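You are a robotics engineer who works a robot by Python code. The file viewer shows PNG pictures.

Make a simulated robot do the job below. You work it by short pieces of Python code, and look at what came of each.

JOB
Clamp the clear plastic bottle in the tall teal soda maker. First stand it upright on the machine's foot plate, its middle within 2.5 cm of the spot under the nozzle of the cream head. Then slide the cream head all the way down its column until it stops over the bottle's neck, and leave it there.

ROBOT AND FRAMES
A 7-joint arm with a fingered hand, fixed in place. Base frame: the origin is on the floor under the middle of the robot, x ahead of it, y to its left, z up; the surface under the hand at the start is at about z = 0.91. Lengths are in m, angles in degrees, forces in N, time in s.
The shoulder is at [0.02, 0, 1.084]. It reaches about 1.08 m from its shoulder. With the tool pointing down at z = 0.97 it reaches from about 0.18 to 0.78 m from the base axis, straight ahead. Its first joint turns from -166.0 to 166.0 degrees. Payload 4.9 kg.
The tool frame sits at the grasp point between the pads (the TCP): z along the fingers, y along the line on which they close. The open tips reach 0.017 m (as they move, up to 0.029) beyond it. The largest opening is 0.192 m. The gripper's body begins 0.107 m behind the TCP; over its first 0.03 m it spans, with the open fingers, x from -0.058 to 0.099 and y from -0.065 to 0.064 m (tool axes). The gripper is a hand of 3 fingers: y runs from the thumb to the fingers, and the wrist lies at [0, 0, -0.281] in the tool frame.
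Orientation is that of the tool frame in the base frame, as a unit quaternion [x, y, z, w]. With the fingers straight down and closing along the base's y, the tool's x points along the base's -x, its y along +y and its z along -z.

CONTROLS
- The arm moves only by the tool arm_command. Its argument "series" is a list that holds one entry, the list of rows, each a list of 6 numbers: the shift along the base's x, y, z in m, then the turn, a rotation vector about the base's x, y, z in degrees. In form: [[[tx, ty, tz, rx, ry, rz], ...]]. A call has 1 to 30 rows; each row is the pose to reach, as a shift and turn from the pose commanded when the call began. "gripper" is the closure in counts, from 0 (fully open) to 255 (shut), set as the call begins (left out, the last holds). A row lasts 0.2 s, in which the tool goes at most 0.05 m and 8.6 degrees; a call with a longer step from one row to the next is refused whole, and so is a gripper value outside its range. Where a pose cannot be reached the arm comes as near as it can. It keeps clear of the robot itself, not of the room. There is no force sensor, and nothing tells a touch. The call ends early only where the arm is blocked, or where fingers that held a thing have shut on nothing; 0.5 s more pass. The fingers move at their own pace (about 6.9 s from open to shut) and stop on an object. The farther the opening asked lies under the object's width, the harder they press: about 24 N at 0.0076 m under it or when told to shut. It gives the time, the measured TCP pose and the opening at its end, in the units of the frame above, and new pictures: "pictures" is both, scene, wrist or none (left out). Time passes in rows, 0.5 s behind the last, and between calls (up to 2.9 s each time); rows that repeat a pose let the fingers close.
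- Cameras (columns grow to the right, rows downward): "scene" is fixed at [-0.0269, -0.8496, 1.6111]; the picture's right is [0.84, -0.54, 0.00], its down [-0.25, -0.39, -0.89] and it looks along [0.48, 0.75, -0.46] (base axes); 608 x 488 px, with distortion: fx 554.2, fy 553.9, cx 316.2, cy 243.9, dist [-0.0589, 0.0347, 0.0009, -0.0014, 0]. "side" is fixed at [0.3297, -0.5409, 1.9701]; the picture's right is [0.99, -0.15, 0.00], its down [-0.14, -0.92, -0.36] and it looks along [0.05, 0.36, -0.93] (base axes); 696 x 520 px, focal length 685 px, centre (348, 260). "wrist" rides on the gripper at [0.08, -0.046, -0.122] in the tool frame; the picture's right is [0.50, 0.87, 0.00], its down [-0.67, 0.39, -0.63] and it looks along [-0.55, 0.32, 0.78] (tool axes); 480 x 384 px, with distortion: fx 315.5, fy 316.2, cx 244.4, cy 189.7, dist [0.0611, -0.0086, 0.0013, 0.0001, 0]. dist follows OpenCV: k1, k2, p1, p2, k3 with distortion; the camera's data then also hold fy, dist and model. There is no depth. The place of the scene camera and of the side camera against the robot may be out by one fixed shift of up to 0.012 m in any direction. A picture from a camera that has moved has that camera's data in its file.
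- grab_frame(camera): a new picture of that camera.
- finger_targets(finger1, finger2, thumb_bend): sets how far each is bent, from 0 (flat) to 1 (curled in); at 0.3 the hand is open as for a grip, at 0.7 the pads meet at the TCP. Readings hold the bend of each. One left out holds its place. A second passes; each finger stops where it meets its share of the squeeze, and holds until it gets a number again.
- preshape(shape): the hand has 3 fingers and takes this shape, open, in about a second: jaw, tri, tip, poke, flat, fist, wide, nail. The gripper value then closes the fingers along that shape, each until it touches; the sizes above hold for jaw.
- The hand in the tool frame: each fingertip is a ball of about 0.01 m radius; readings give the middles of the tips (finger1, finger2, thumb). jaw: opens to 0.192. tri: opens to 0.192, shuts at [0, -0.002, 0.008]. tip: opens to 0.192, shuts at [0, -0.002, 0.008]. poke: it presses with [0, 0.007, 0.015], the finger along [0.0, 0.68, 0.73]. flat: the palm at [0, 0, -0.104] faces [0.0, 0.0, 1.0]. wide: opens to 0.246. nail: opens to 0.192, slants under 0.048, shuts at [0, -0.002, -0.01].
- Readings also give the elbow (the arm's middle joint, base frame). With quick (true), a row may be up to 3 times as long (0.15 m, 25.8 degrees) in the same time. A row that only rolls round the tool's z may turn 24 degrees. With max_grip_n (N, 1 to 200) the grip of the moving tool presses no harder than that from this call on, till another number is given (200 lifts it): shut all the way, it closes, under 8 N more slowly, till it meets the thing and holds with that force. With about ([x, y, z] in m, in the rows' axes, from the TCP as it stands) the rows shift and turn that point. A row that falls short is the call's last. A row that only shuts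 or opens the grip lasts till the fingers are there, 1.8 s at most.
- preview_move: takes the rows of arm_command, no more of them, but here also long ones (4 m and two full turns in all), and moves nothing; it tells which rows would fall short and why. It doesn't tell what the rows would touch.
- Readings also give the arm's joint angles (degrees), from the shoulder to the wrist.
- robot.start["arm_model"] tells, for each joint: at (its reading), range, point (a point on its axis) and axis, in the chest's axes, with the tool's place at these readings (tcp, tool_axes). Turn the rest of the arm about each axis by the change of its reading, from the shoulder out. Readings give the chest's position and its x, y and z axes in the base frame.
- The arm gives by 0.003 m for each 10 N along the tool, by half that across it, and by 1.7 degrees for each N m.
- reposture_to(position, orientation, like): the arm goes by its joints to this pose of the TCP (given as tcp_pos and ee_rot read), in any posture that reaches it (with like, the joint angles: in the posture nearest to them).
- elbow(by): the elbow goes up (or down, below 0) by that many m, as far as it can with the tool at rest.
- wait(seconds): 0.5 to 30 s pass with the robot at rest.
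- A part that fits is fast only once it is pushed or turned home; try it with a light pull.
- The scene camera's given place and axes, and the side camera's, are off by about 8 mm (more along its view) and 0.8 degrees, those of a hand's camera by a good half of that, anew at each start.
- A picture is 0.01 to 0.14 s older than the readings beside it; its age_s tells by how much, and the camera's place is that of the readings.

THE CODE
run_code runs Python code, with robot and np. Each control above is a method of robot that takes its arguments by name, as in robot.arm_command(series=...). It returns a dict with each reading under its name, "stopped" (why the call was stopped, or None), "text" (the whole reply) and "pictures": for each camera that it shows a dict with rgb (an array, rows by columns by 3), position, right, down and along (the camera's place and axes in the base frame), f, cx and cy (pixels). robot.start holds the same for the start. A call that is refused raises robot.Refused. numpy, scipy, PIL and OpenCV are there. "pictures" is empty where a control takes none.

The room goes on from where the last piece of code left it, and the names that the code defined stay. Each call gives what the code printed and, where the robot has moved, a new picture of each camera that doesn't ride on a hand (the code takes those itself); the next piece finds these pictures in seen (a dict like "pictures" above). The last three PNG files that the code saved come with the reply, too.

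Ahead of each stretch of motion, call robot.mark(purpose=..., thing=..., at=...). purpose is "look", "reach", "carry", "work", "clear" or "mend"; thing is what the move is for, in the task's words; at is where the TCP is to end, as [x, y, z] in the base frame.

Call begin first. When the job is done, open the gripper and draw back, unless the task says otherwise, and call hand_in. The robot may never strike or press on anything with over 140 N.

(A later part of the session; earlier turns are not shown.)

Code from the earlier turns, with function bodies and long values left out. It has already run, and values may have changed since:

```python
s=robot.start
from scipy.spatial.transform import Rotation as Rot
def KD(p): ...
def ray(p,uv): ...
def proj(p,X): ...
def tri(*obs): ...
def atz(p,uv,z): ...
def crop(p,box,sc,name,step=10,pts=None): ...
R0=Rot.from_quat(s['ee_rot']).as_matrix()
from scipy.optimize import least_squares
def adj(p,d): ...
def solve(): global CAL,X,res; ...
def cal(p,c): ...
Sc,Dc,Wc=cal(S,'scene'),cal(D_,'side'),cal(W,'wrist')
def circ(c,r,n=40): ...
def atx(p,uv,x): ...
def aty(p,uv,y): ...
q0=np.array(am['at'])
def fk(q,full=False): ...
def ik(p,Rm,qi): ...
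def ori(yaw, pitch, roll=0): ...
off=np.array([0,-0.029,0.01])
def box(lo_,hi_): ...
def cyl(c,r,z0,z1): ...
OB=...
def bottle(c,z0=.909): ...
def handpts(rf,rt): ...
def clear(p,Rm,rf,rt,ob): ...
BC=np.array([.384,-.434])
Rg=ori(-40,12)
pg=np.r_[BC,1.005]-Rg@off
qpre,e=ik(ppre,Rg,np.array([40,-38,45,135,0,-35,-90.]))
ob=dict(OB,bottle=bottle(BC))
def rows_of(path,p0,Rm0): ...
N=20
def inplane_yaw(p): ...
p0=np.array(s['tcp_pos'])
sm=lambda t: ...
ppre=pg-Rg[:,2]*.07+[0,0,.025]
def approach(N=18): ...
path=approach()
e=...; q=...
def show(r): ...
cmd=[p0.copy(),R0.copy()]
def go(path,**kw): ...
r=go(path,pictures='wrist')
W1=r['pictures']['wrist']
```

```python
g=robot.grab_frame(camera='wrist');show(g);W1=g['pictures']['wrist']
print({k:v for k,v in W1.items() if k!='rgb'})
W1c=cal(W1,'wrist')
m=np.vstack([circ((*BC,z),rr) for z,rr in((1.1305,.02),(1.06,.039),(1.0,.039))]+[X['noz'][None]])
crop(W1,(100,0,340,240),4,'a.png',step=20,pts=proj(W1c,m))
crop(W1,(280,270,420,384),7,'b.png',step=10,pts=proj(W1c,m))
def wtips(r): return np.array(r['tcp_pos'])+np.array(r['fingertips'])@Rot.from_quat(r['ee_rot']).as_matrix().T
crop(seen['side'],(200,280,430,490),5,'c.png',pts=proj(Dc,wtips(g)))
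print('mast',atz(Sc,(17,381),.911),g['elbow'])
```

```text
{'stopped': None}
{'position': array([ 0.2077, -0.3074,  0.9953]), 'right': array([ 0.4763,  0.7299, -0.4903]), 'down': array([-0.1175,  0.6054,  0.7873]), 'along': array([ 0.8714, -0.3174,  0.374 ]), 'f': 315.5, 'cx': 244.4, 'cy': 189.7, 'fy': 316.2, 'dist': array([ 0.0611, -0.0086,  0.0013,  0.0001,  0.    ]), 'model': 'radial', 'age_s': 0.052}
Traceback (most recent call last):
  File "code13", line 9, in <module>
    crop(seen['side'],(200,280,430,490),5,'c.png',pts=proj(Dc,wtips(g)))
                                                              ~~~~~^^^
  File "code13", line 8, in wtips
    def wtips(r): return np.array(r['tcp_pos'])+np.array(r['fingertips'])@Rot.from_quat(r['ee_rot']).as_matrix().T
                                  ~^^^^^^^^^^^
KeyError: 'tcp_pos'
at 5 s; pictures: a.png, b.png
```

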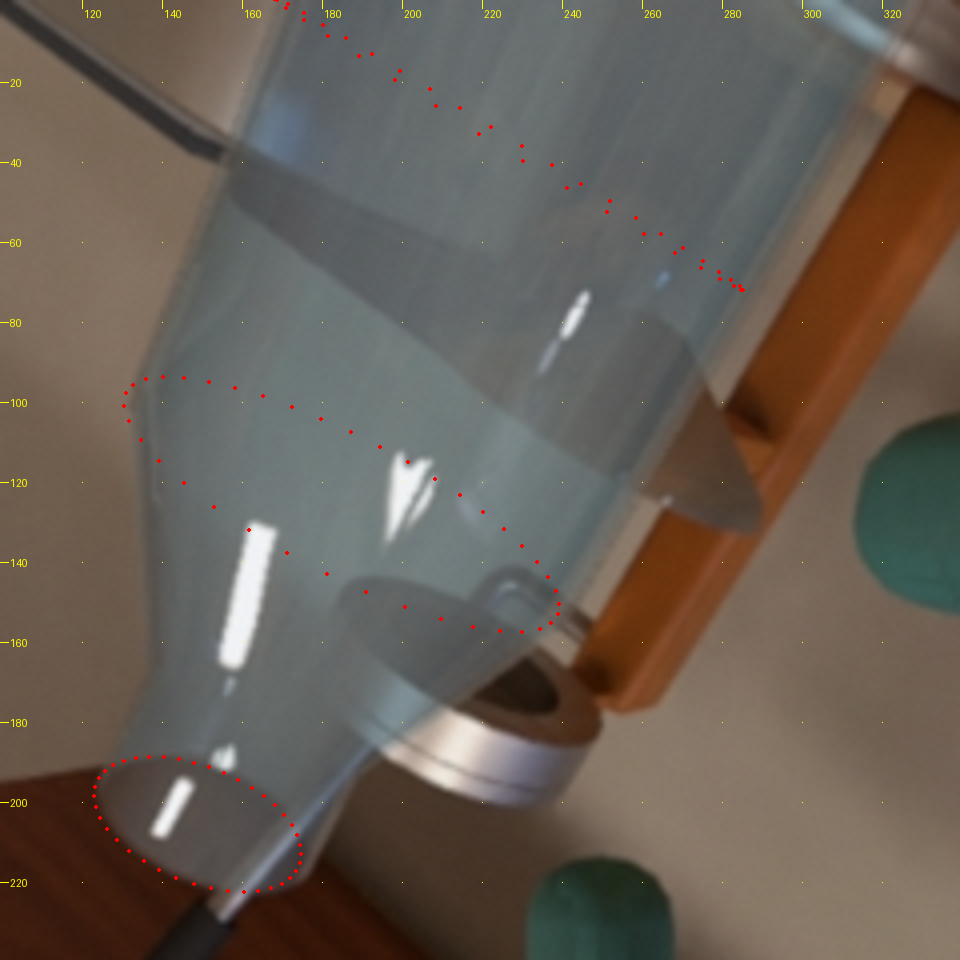

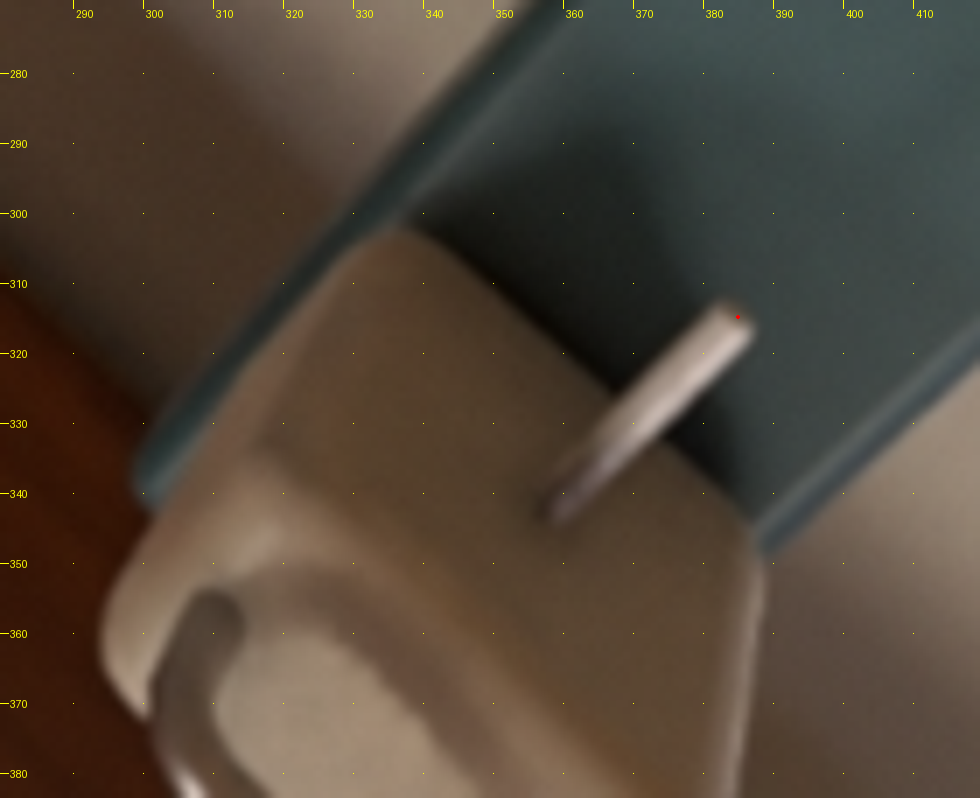

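```python
print('head bottom',atx(W1c,(358.5,342),.570),'mast',atz(Sc,(17,381),.911))
BC=np.array([.3845,-.4335]);ob=dict(OB,bottle=bottle(BC))
off=np.array([0,-0.029,0.006]);pg=np.r_[BC,1.005]-Rg@off
def bez(a,b,c,t): return (1-t)**2*a+2*t*(1-t)*b+t*t*c
mid=pg-Rg[:,2]*.012+Rg[:,1]*.012
path=[(bez(cmd[0],mid,pg,t),Rg) for t in sm(np.arange(1,8)/7)]
for p,Rm in path: print(p.round(3),clear(p,Rm,.0435,.106,ob))
r=go(path)
tp=wtips(r);print(tp,np.linalg.norm(tp[:,:2]-BC,axis=1))
if r['stopped'] is None and np.linalg.norm(np.array(r['tcp_pos'])-pg)<.005:
    r=robot.finger_targets(thumb_bend=0.7);show(r);print(r['text'])
    tp=wtips(r);print(tp,np.linalg.norm(tp[:,:2]-BC,axis=1))
W2=robot.grab_frame(camera='wrist')['pictures']['wrist']
crop(W2,(0,0,480,384),2,'a.png',step=40,pts=proj(cal(W2,'wrist'),np.vstack([circ((*BC,z),rr) for z,rr in((1.1305,.0205),(1.06,.04),(1.0,.04))])))
```

```text
head bottom [ 0.57   -0.2293  1.2071] mast [-0.0794  0.1711  0.911 ]
[ 0.349 -0.365  1.043] [('bottle', 0.02), ('counter', 0.081), ('jdisc', 0.126)]
[ 0.362 -0.373  1.033] [('bottle', 0.012), ('counter', 0.069), ('jbase', 0.108)]
[ 0.377 -0.383  1.022] [('bottle', 0.008), ('counter', 0.051), ('jbase', 0.087)]
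[ 0.389 -0.392  1.014] [('bottle', 0.007), ('counter', 0.037), ('jbase', 0.07)]
[ 0.396 -0.4    1.009] [('bottle', 0.005), ('counter', 0.028), ('jbase', 0.06)]
[ 0.398 -0.406  1.007] [('bottle', 0.002), ('counter', 0.025), ('jbase', 0.056)]
[ 0.399 -0.408  1.006] [('bottle', 0.0), ('counter', 0.025), ('jbase', 0.056)]
{'stopped': None, 'clock': 7.1, 'tcp_pos': [0.3989, -0.4044, 1.0049], 'ee_rot': [0.265, 0.731, -0.216, 0.591], 'opening': 0.1182, 'bend': [0.56, 0.56, 0.32], 'fingertips': [[0.037, 0.0221, 0.008], [-0.0376, 0.0225, 0.0073], [-0.0001, -0.106, 0.0085]], 'joint angles': [39.8, -47.2, 69.4, 117.4, 0.3, -37.6, -90.3]}
err [ 0.0003  0.0031 -0.0013] [-0.09  0.12  0.03]
[[ 0.41311775 -0.38760717  0.9669887 ]
 [ 0.42489272 -0.3967114   1.04009324]
 [ 0.33718905 -0.49099128  1.00349664]] [0.05408444 0.05463491 0.07445517]
{'stopped': None, 'clock': 8.3, 'tcp_pos': [0.3988, -0.4043, 1.0048], 'ee_rot': [0.264, 0.731, -0.215, 0.591], 'opening': 0.0813, 'bend': [0.54, 0.54, 0.57], 'fingertips': [[0.0381, 0.0284, 0.009], [-0.038, 0.0291, 0.0087], [0.0004, -0.0596, 0.0153]], 'joint angles': [39.8, -47.2, 69.3, 117.4, 0.3, -37.5, -90.4]}
clock: 8.3
tcp_pos: [0.3988, -0.4043, 1.0048]
ee_rot: [0.264, 0.731, -0.215, 0.591]
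opening: 0.0813
shape: fingers
bend: [0.54, 0.54, 0.57]
fingertips: [[0.0381, 0.0284, 0.009], [-0.038, 0.0291, 0.0087], [0.0004, -0.0596, 0.0153]]
joint angles: [39.8, -47.2, 69.3, 117.4, 0.3, -37.5, -90.4]
elbow: [-0.0015, 0.0199, 1.3603]
chest position: [0.0006, 0.0001, 1.0843]
chest axes: [[1.0, 0.0, 0.0], [0.0, 1.0, 0.0], [0.0, 0.0, 1.0]]
[[ 0.41758439 -0.38310183  0.96559599]
 [ 0.43011122 -0.39241346  1.04008197]
 [ 0.37205682 -0.45961119  1.00135265]] [0.06028724 0.06138801 0.02892451]
at 8 s; pictures: scene, side, a.png
```

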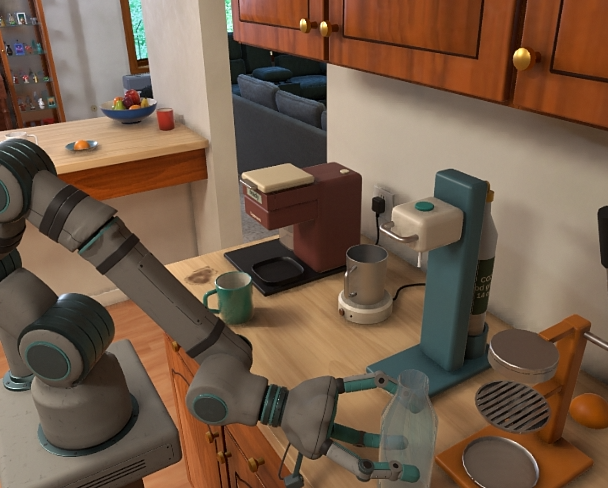

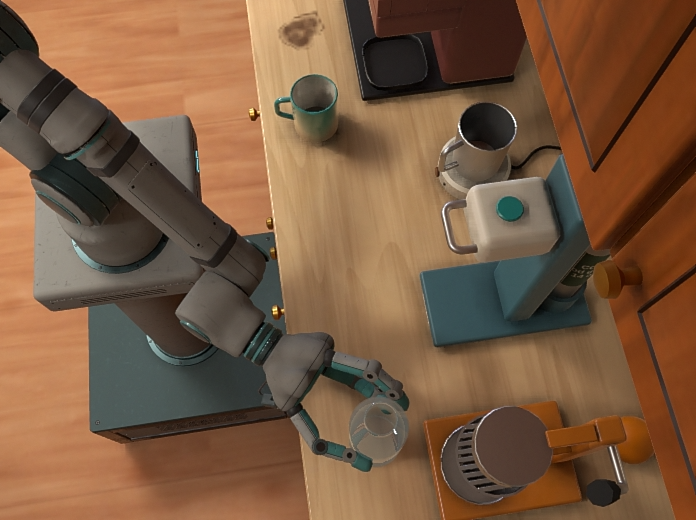

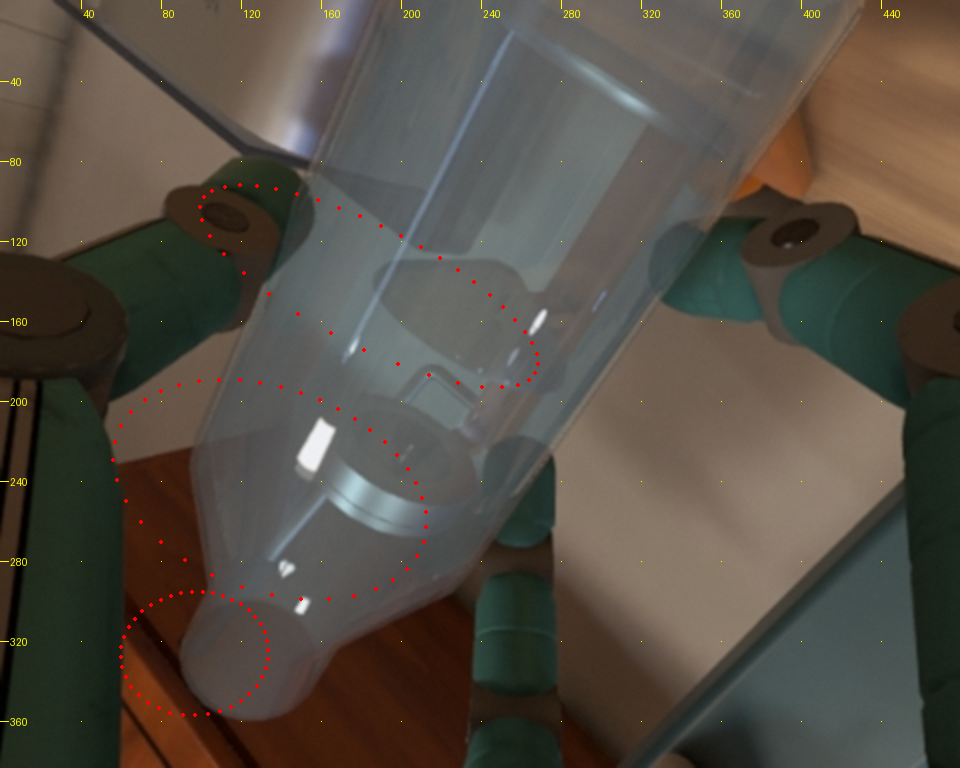

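```python
r2=r;S2,D2=seen['scene'],seen['side']
W2=robot.grab_frame(camera='wrist')['pictures']['wrist'];W2c=cal(W2,'wrist')
crop(S2,(320,350,470,488),7,'a.png')
crop(D2,(310,360,440,490),8,'b.png')
crop(W2,(60,0,460,384),3,'c.png',step=20)
```

```text
at 8 s; pictures: a.png, b.png, c.png
```

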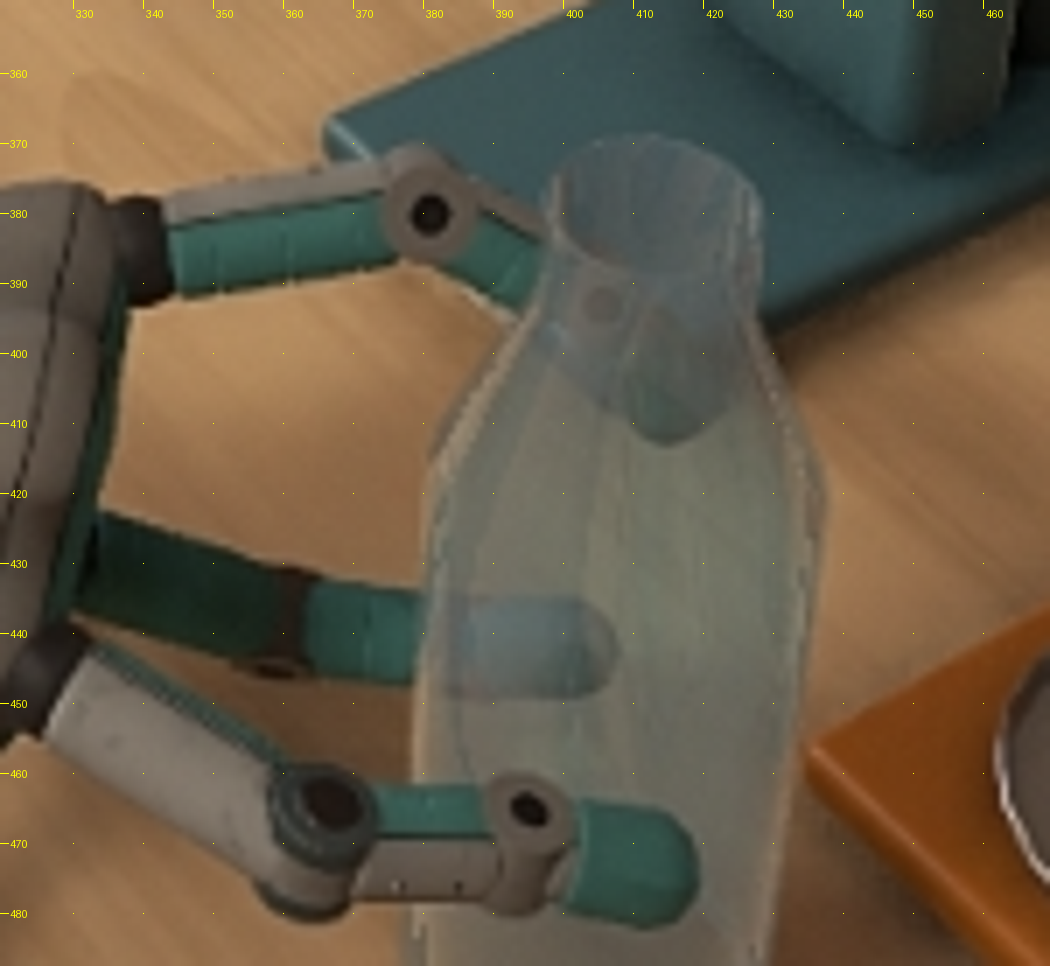

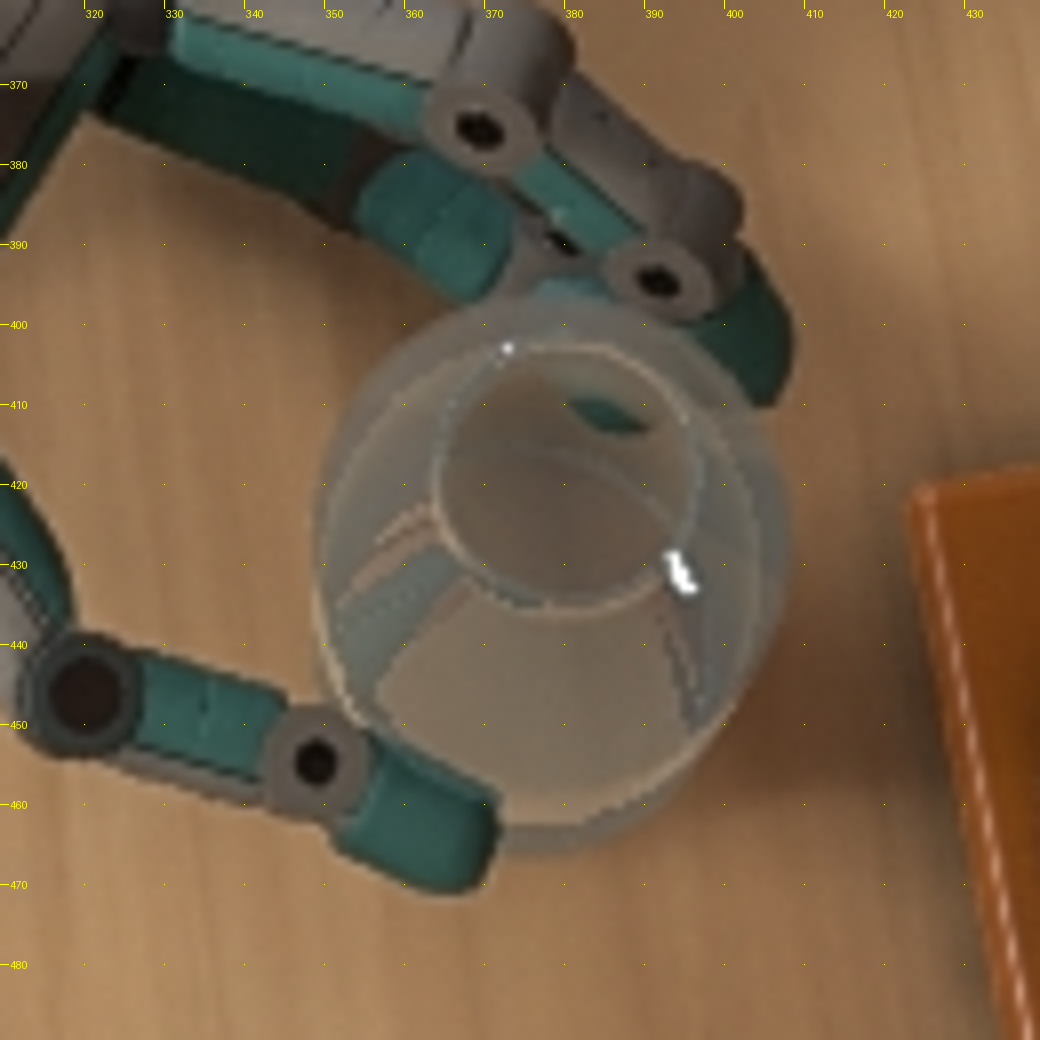

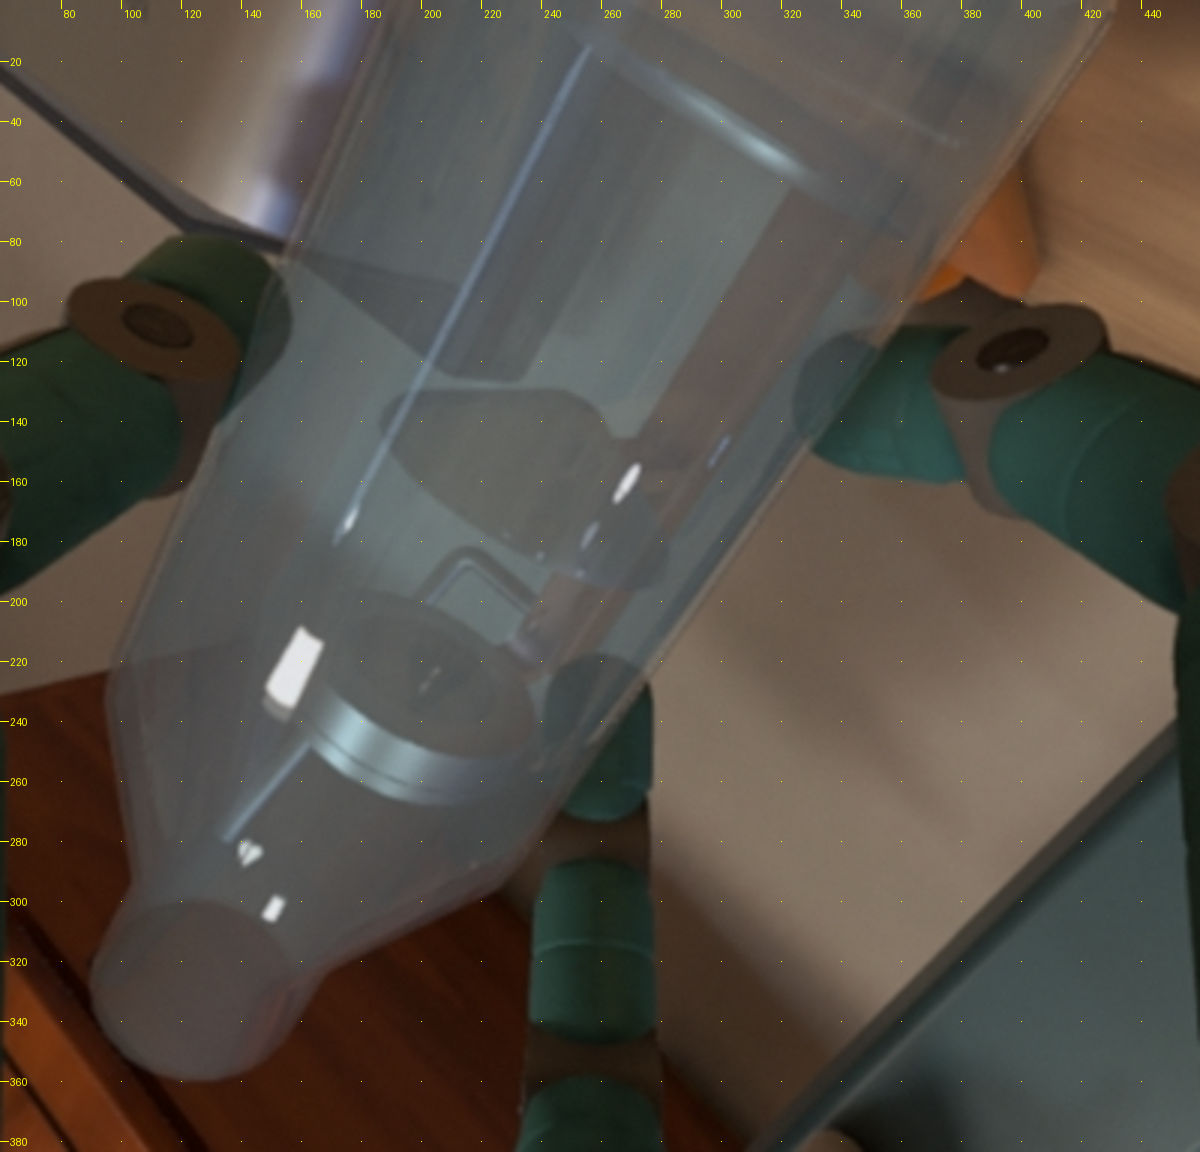

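```python
def fitb(neck,sil,guess):
    def f(x):
        n=x[:3];a=np.r_[x[3:5],1.];a/=np.linalg.norm(a);r=[]
        for p,uv in neck:
            o,d=ray(p,uv);r+=list(np.cross(n-o,d)*1000)
        for p,uv in sil:
            o,d=ray(p,uv);c=np.cross(d,a);c/=np.linalg.norm(c);r.append((abs((n-o)@c)-x[5])*2000)
        r+=[x[3]*10,x[4]*10,(x[5]-.0397)*2000]
        return r
    z=least_squares(f,np.r_[guess,0,0,.04]);x=z.x
    print('neck',x[:3].round(4),'tilt deg',np.degrees(x[3:5]).round(2),'R',x[5].round(4),'res',np.abs(z.fun).max().round(2))
    a=np.r_[x[3:5],1.];return x[:3],a/np.linalg.norm(a)
nk,axb=fitb([(Sc,(412.7,379)),(Dc,(380.2,419.3)),(W2c,(124,329.5))],
  [(W2c,(183,5)),(W2c,(149,90)),(W2c,(101,208)),(W2c,(430,8)),(W2c,(335,147)),(W2c,(240,272)),(Sc,(380,425)),(Sc,(376.8,485)),(Sc,(437,425)),(Sc,(430,485))],[.394,-.423,1.13])
def pose(r): return np.array(r['tcp_pos']),Rot.from_quat(r['ee_rot']).as_matrix()
pm,Rm_=pose(r2)
nk_t=Rm_.T@(nk-pm);ax_t=Rm_.T@axb;base_t=nk_t-ax_t*.2215
print(nk_t,ax_t,base_t,'base',nk-axb*.2215)
```

```text
neck [ 0.3929 -0.4224  1.1292] tilt deg [-0.53 -0.16] R 0.0397 res 2.86
[-0.12310669 -0.01792274 -0.01902133] [-0.97680337 -0.01035226 -0.21388783] [ 0.09325525 -0.01562971  0.02835482] base [ 0.39500382 -0.42177315  0.90771702]
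at 8 s; pictures: none, as the robot has not moved
```

```python
NOZ=np.array([.570,-.2297])
mid_t=(nk_t+base_t)/2
def tcp_for(c,yaw,z,pitch=12):
    Rm=ori(yaw,pitch);p=np.r_[c,0]-Rm@mid_t;p[2]=z;return p,Rm
c0=(cmd[0]+cmd[1]@mid_t)[:2];c1=np.array([.462,-.272])
z0=cmd[0][2];zc=1.0048+.022
path=[]
N=14
for i in range(1,N+1):
    t=sm(max(0,(i-2)/(N-2)));z=z0+(zc-z0)*sm(min(1,i/4))
    c=bez(c0,np.array([.412,-.32]),c1,t)
    path.append(tcp_for(c,-40+17*t,z))
pf,Rf=tcp_for(NOZ,-14,1.0165)
q=np.array(r2['joint angles'])
for p,Rm in path+[(pf,Rf)]:
    q,e=ik(p,Rm,q);print(p.round(3),q.round(0),clear(p,Rm,.048,.06,OB))
pv=robot.preview_move(series=[rows_of(path+[(pf,Rf)],*cmd)])['text'];print(pv)
if 'every row is in reach' in pv:
    robot.mark(purpose='carry',thing='clear plastic bottle',at=pf.round(3).tolist())
    r3=r=go(path,pictures='wrist');W3=r['pictures']['wrist']
    pm,Rm_=pose(r)
    def bmodel(n,a):
        u=np.cross(a,[0,1,0]);u/=np.linalg.norm(u);v=np.cross(a,u);an=np.linspace(0,2*np.pi,40,endpoint=False)
        return np.vstack([n-a*h+rr*(np.outer(np.cos(an),u)+np.outer(np.sin(an),v)) for h,rr in((0,.0205),(.07,.0397),(.2215,.0397))])
    m=bmodel(pm+Rm_@nk_t,Rm_@ax_t);print(pm+Rm_@nk_t,pm+Rm_@base_t)
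    crop(W3,(0,0,480,384),2,'a.png',step=40,pts=proj(cal(W3,'wrist'),m[:80]))
    crop(robot.grab_frame(camera='scene')['pictures']['scene'],(270,240,470,460),5,'b.png',pts=proj(Sc,m))
    crop(robot.grab_frame(camera='side')['pictures']['side'],(320,220,500,380),6,'c.png',pts=proj(Dc,m))
```

```text
[ 0.399 -0.408  1.009] [ 40. -47.  69. 117.  -0. -37. -90.] [('counter', 0.028), ('jbase', 0.054), ('jdisc', 0.059)]
[ 0.399 -0.408  1.017] [ 40. -48.  68. 118.  -0. -36. -90.] [('counter', 0.034), ('jdisc', 0.059), ('jbase', 0.059)]
[ 0.399 -0.403  1.024] [ 40. -49.  67. 119.  -0. -35. -90.] [('counter', 0.04), ('jdisc', 0.061), ('jbase', 0.065)]
[ 0.401 -0.392  1.027] [ 39. -50.  66. 120.   0. -34. -90.] [('counter', 0.042), ('jdisc', 0.067), ('jbase', 0.069)]
[ 0.404 -0.376  1.027] [ 37. -52.  65. 123.   1. -34. -91.] [('counter', 0.042), ('jbase', 0.074), ('jdisc', 0.076)]
[ 0.409 -0.356  1.027] [ 35. -53.  64. 125.   2. -34. -91.] [('counter', 0.04), ('jbase', 0.084), ('jdisc', 0.089)]
[ 0.415 -0.336  1.027] [ 32. -55.  63. 127.   3. -34. -92.] [('counter', 0.039), ('plate', 0.09), ('jdisc', 0.096)]
[ 0.422 -0.316  1.027] [ 29. -56.  63. 129.   4. -34. -93.] [('counter', 0.038), ('plate', 0.081), ('jdisc', 0.099)]
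[ 0.43  -0.298  1.027] [ 27. -57.  62. 130.   4. -33. -93.] [('counter', 0.037), ('plate', 0.075), ('jdisc', 0.102)]
[ 0.439 -0.282  1.027] [ 25. -57.  62. 130.   5. -33. -93.] [('counter', 0.037), ('plate', 0.069), ('jdisc', 0.106)]
[ 0.448 -0.27   1.027] [ 23. -57.  62. 130.   4. -33. -93.] [('counter', 0.037), ('plate', 0.064), ('jdisc', 0.11)]
[ 0.455 -0.261  1.027] [ 22. -57.  62. 130.   4. -33. -93.] [('counter', 0.037), ('plate', 0.061), ('jdisc', 0.112)]
[ 0.46  -0.255  1.027] [ 21. -56.  62. 130.   3. -33. -92.] [('counter', 0.037), ('plate', 0.058), ('jdisc', 0.114)]
[ 0.461 -0.254  1.027] [ 21. -56.  62. 129.   3. -34. -92.] [('counter', 0.037), ('plate', 0.057), ('jdisc', 0.115)]
[ 0.567 -0.212  1.016] [ 15. -41.  69. 111.  -1. -37. -89.] [('col', 0.02), ('counter', 0.026), ('plate', 0.039)]
every row is in reach
fingertips at the last pose, as now bent (base frame): [[0.574, -0.183, 0.978], [0.59, -0.187, 1.053], [0.566, -0.272, 1.014]]
{'stopped': None, 'clock': 11.4, 'tcp_pos': [0.4612, -0.2526, 1.0263], 'ee_rot': [0.156, 0.762, -0.126, 0.615], 'opening': 0.0811, 'bend': [0.55, 0.55, 0.56], 'fingertips': [[0.0369, 0.0285, 0.0081], [-0.0369, 0.0283, 0.0078], [-0.001, -0.0609, 0.0153]], 'joint angles': [20.8, -56.6, 62.1, 129.6, 4.3, -33.1, -93.1]}
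err [-0.0003  0.001  -0.0005] [ 0.06  0.17 -0.15]
[ 0.46095857 -0.27196909  1.15065061] [ 0.46243643 -0.27014182  0.92916308]
at 11 s; pictures: scene, side, a.png, b.png, c.png
```

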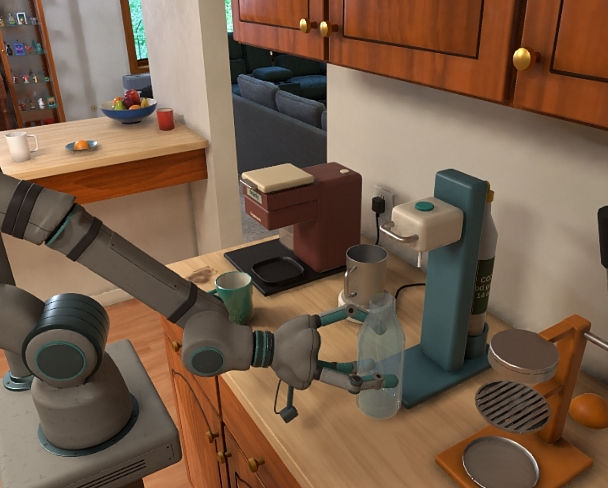

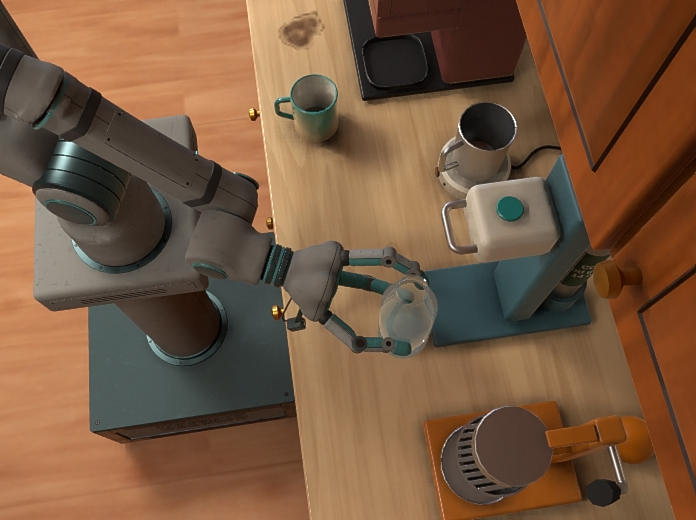

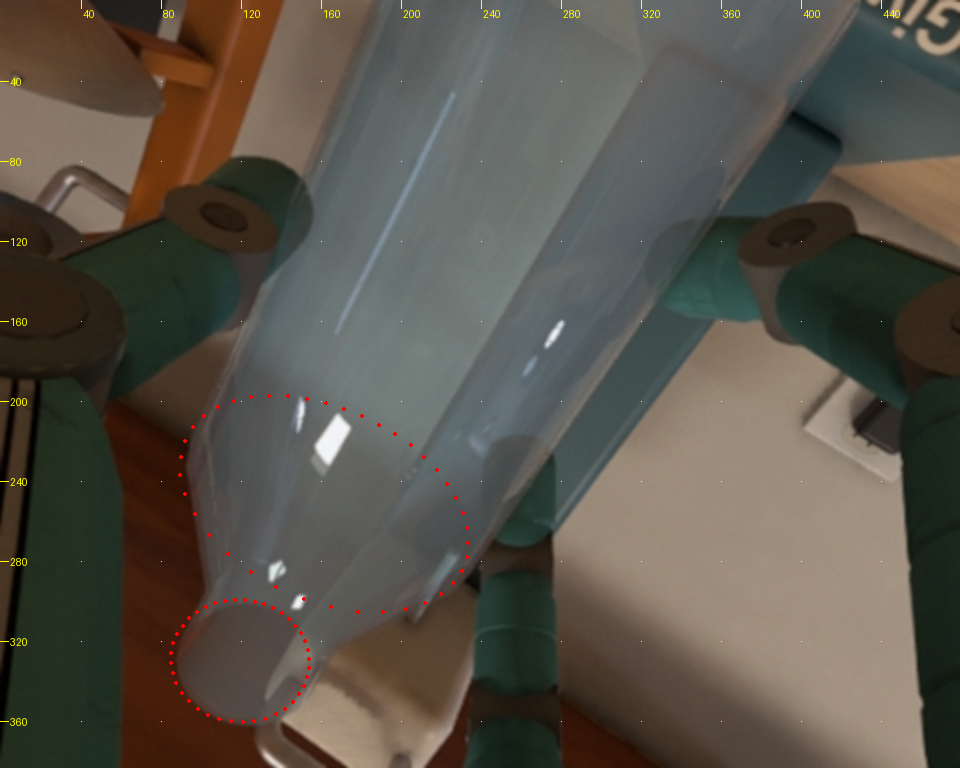

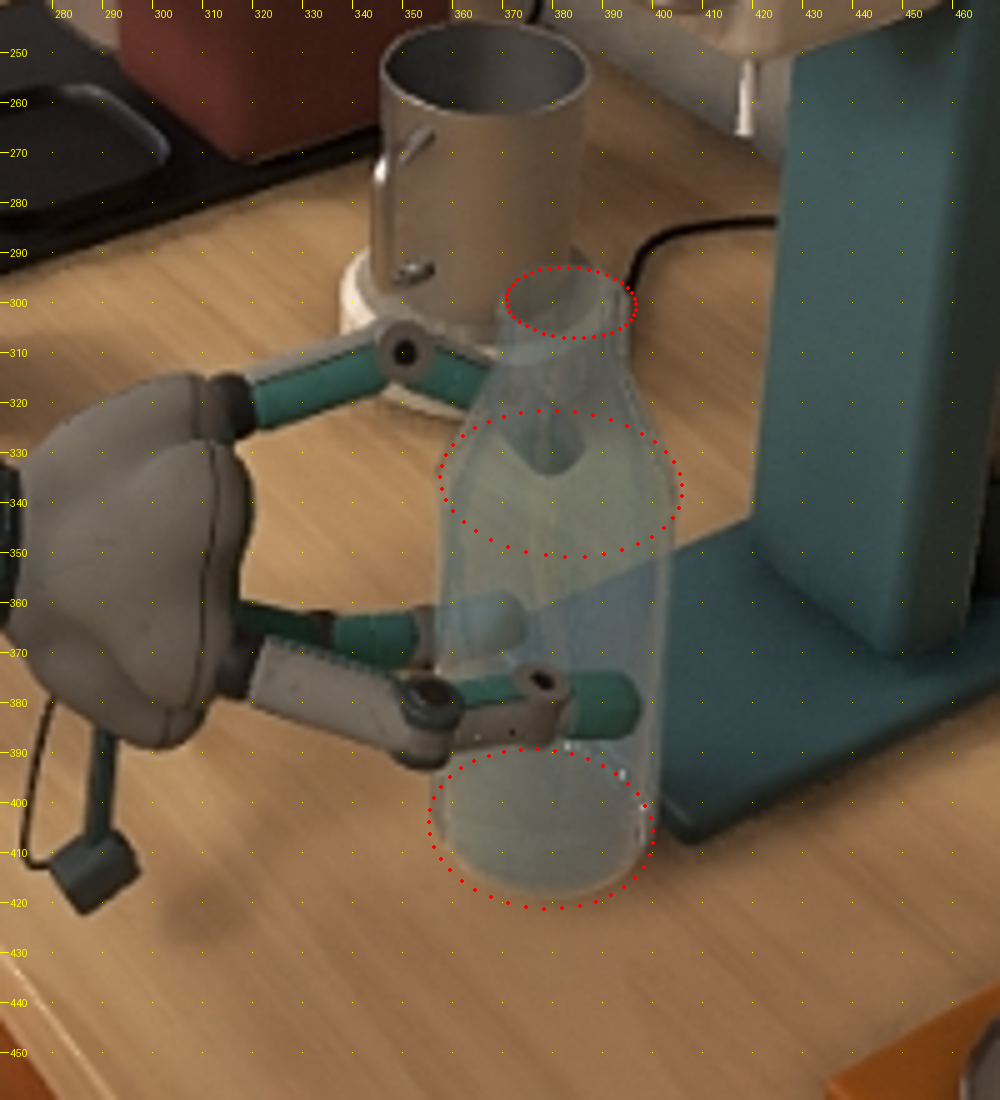

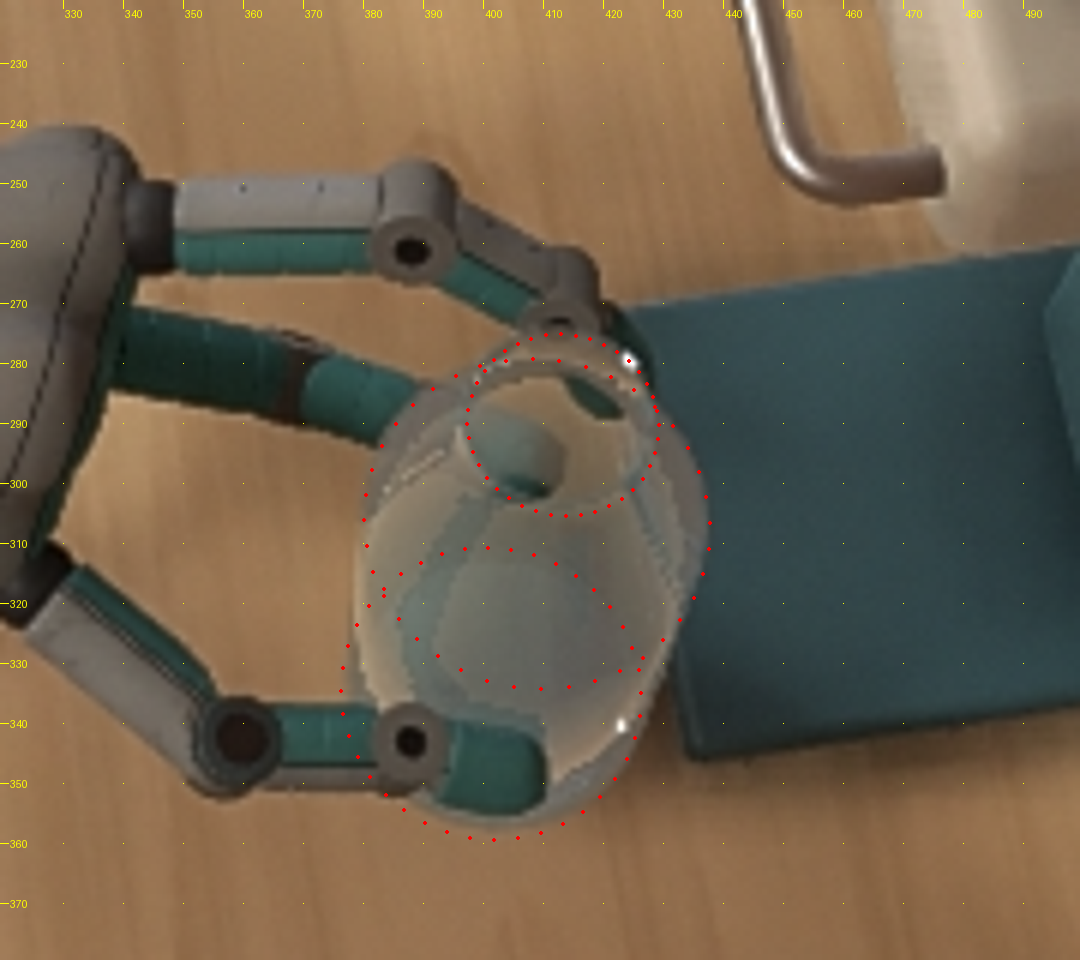

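```python
path=[];N=10
tgt=NOZ+[0.0005,0.0005]
for i in range(1,N+1):
    t=sm(i/N);c=bez(c1,np.array([.505,-.24]),tgt,t)
    path.append(tcp_for(c,-23+9*t,zc-.002*t,12+.4*t))
for z in (1.021,1.0175,1.0155): path.append(tcp_for(tgt,-14,z,12.4))
r4=r=go(path,pictures='wrist');W4=r['pictures']['wrist']
pm,Rm_=pose(r);m=bmodel(pm+Rm_@nk_t,Rm_@ax_t);print(pm+Rm_@nk_t,pm+Rm_@base_t)
crop(W4,(0,0,480,384),2,'a.png',step=40,pts=proj(cal(W4,'wrist'),m[:80]))
crop(robot.grab_frame(camera='scene')['pictures']['scene'],(320,220,490,420),5,'b.png',pts=proj(Sc,m))
crop(robot.grab_frame(camera='side')['pictures']['side'],(380,190,560,360),6,'c.png',pts=proj(Dc,m))
```

```text
{'stopped': None, 'clock': 14.2, 'tcp_pos': [0.567, -0.2092, 1.0209], 'ee_rot': [0.094, 0.771, -0.079, 0.624], 'opening': 0.0804, 'bend': [0.55, 0.54, 0.56], 'fingertips': [[0.0369, 0.0285, 0.0081], [-0.0386, 0.0278, 0.0079], [-0.001, -0.0609, 0.0153]], 'joint angles': [14.4, -43.5, 69.5, 110.9, -0.5, -34.8, -89.9]}
err [-0.      0.0018  0.0054] [-0.35 -0.33 -0.11]
[ 0.56954335 -0.22774114  1.145351  ] [ 0.57117888 -0.22681816  0.92385896]
at 14 s; pictures: scene, side, a.png, b.png, c.png
```

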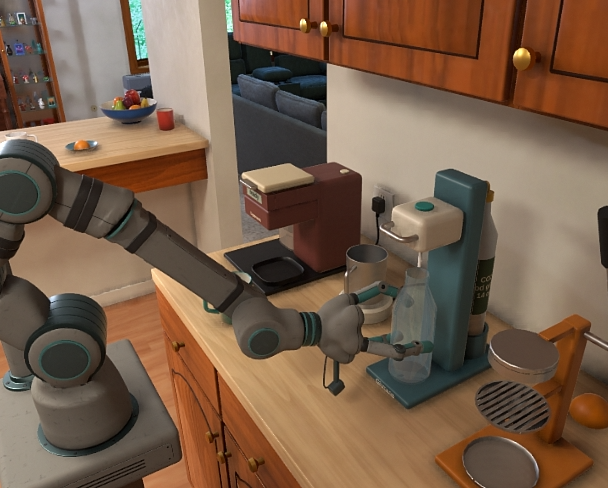

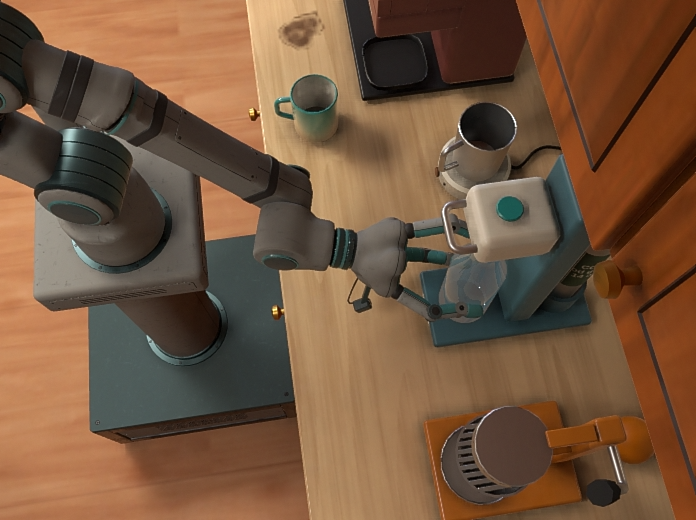

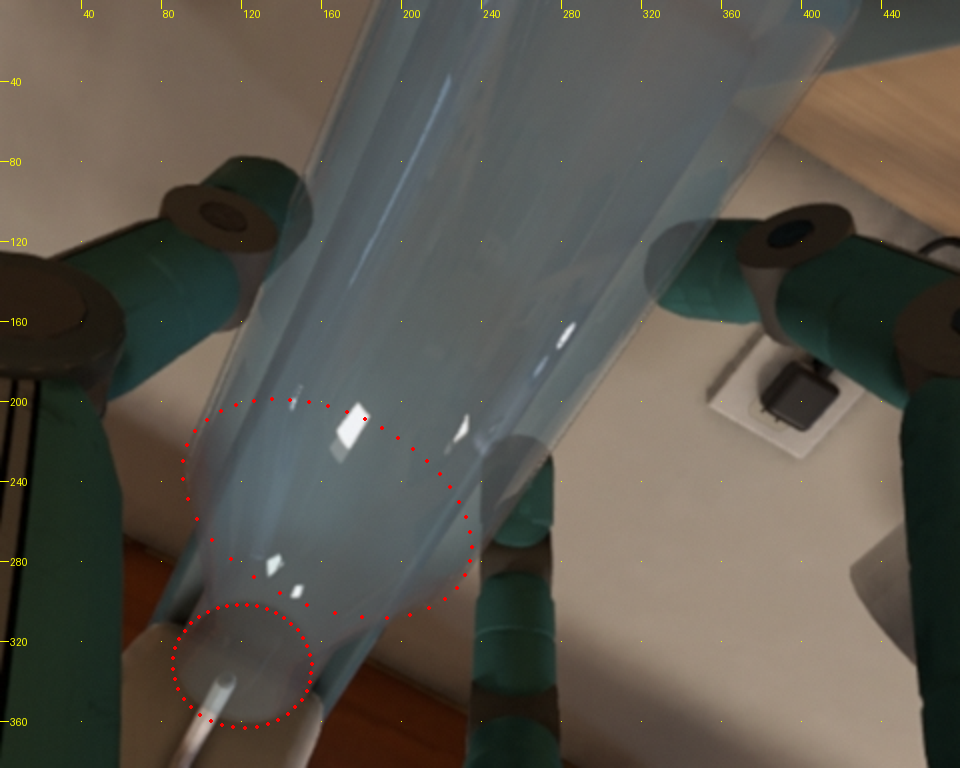

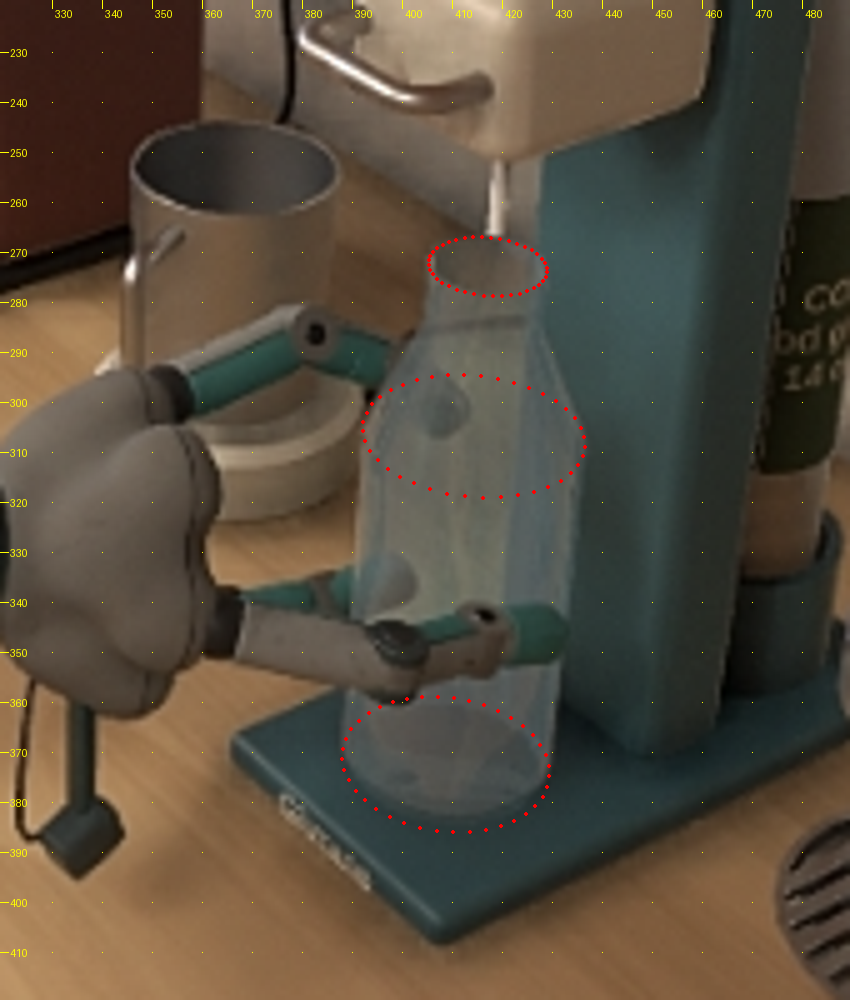

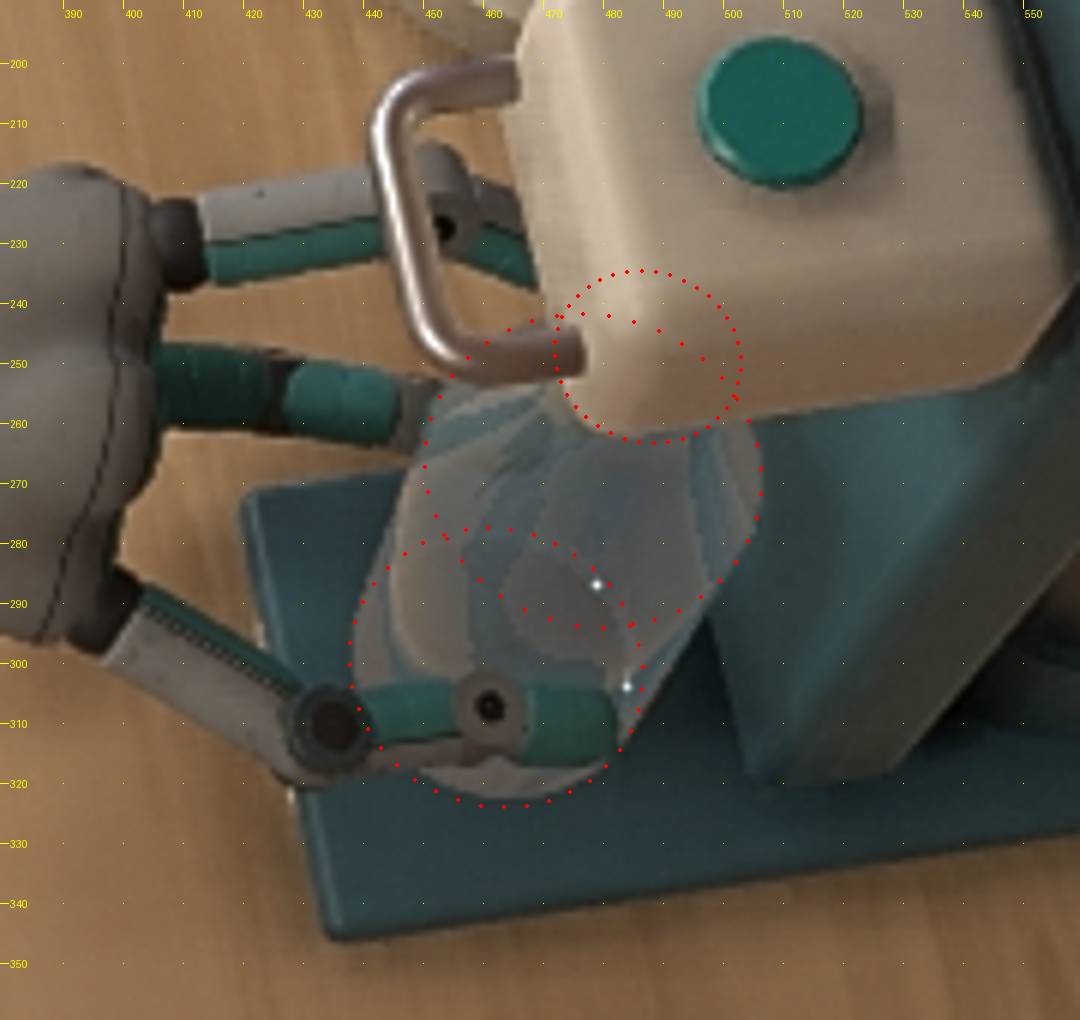

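```python
W4=robot.grab_frame(camera='wrist')['pictures']['wrist'];print(W4['position'],r4['pictures']['wrist']['position'])
def avg(c,n=8):
    ps=[robot.grab_frame(camera=c)['pictures'][c] for _ in range(n)]
    p=dict(ps[-1]);p['rgb']=np.mean([q['rgb'] for q in ps],0).round().astype(np.uint8);return p
def boost(p,g=1.8):
    q=dict(p);q['rgb']=np.clip(p['rgb']*float(g),0,255).astype(np.uint8);return q
S4=avg('scene');W4=avg('wrist')
crop(boost(S4),(355,345,455,415),12,'a.png')
crop(boost(W3,1.5),(340,0,480,130),8,'b.png')
crop(boost(W4,1.5),(340,0,480,130),8,'c.png')
```

```text
[ 0.4245 -0.221   0.9685] [ 0.4245 -0.221   0.9685]
at 14 s; pictures: a.png, b.png, c.png
```

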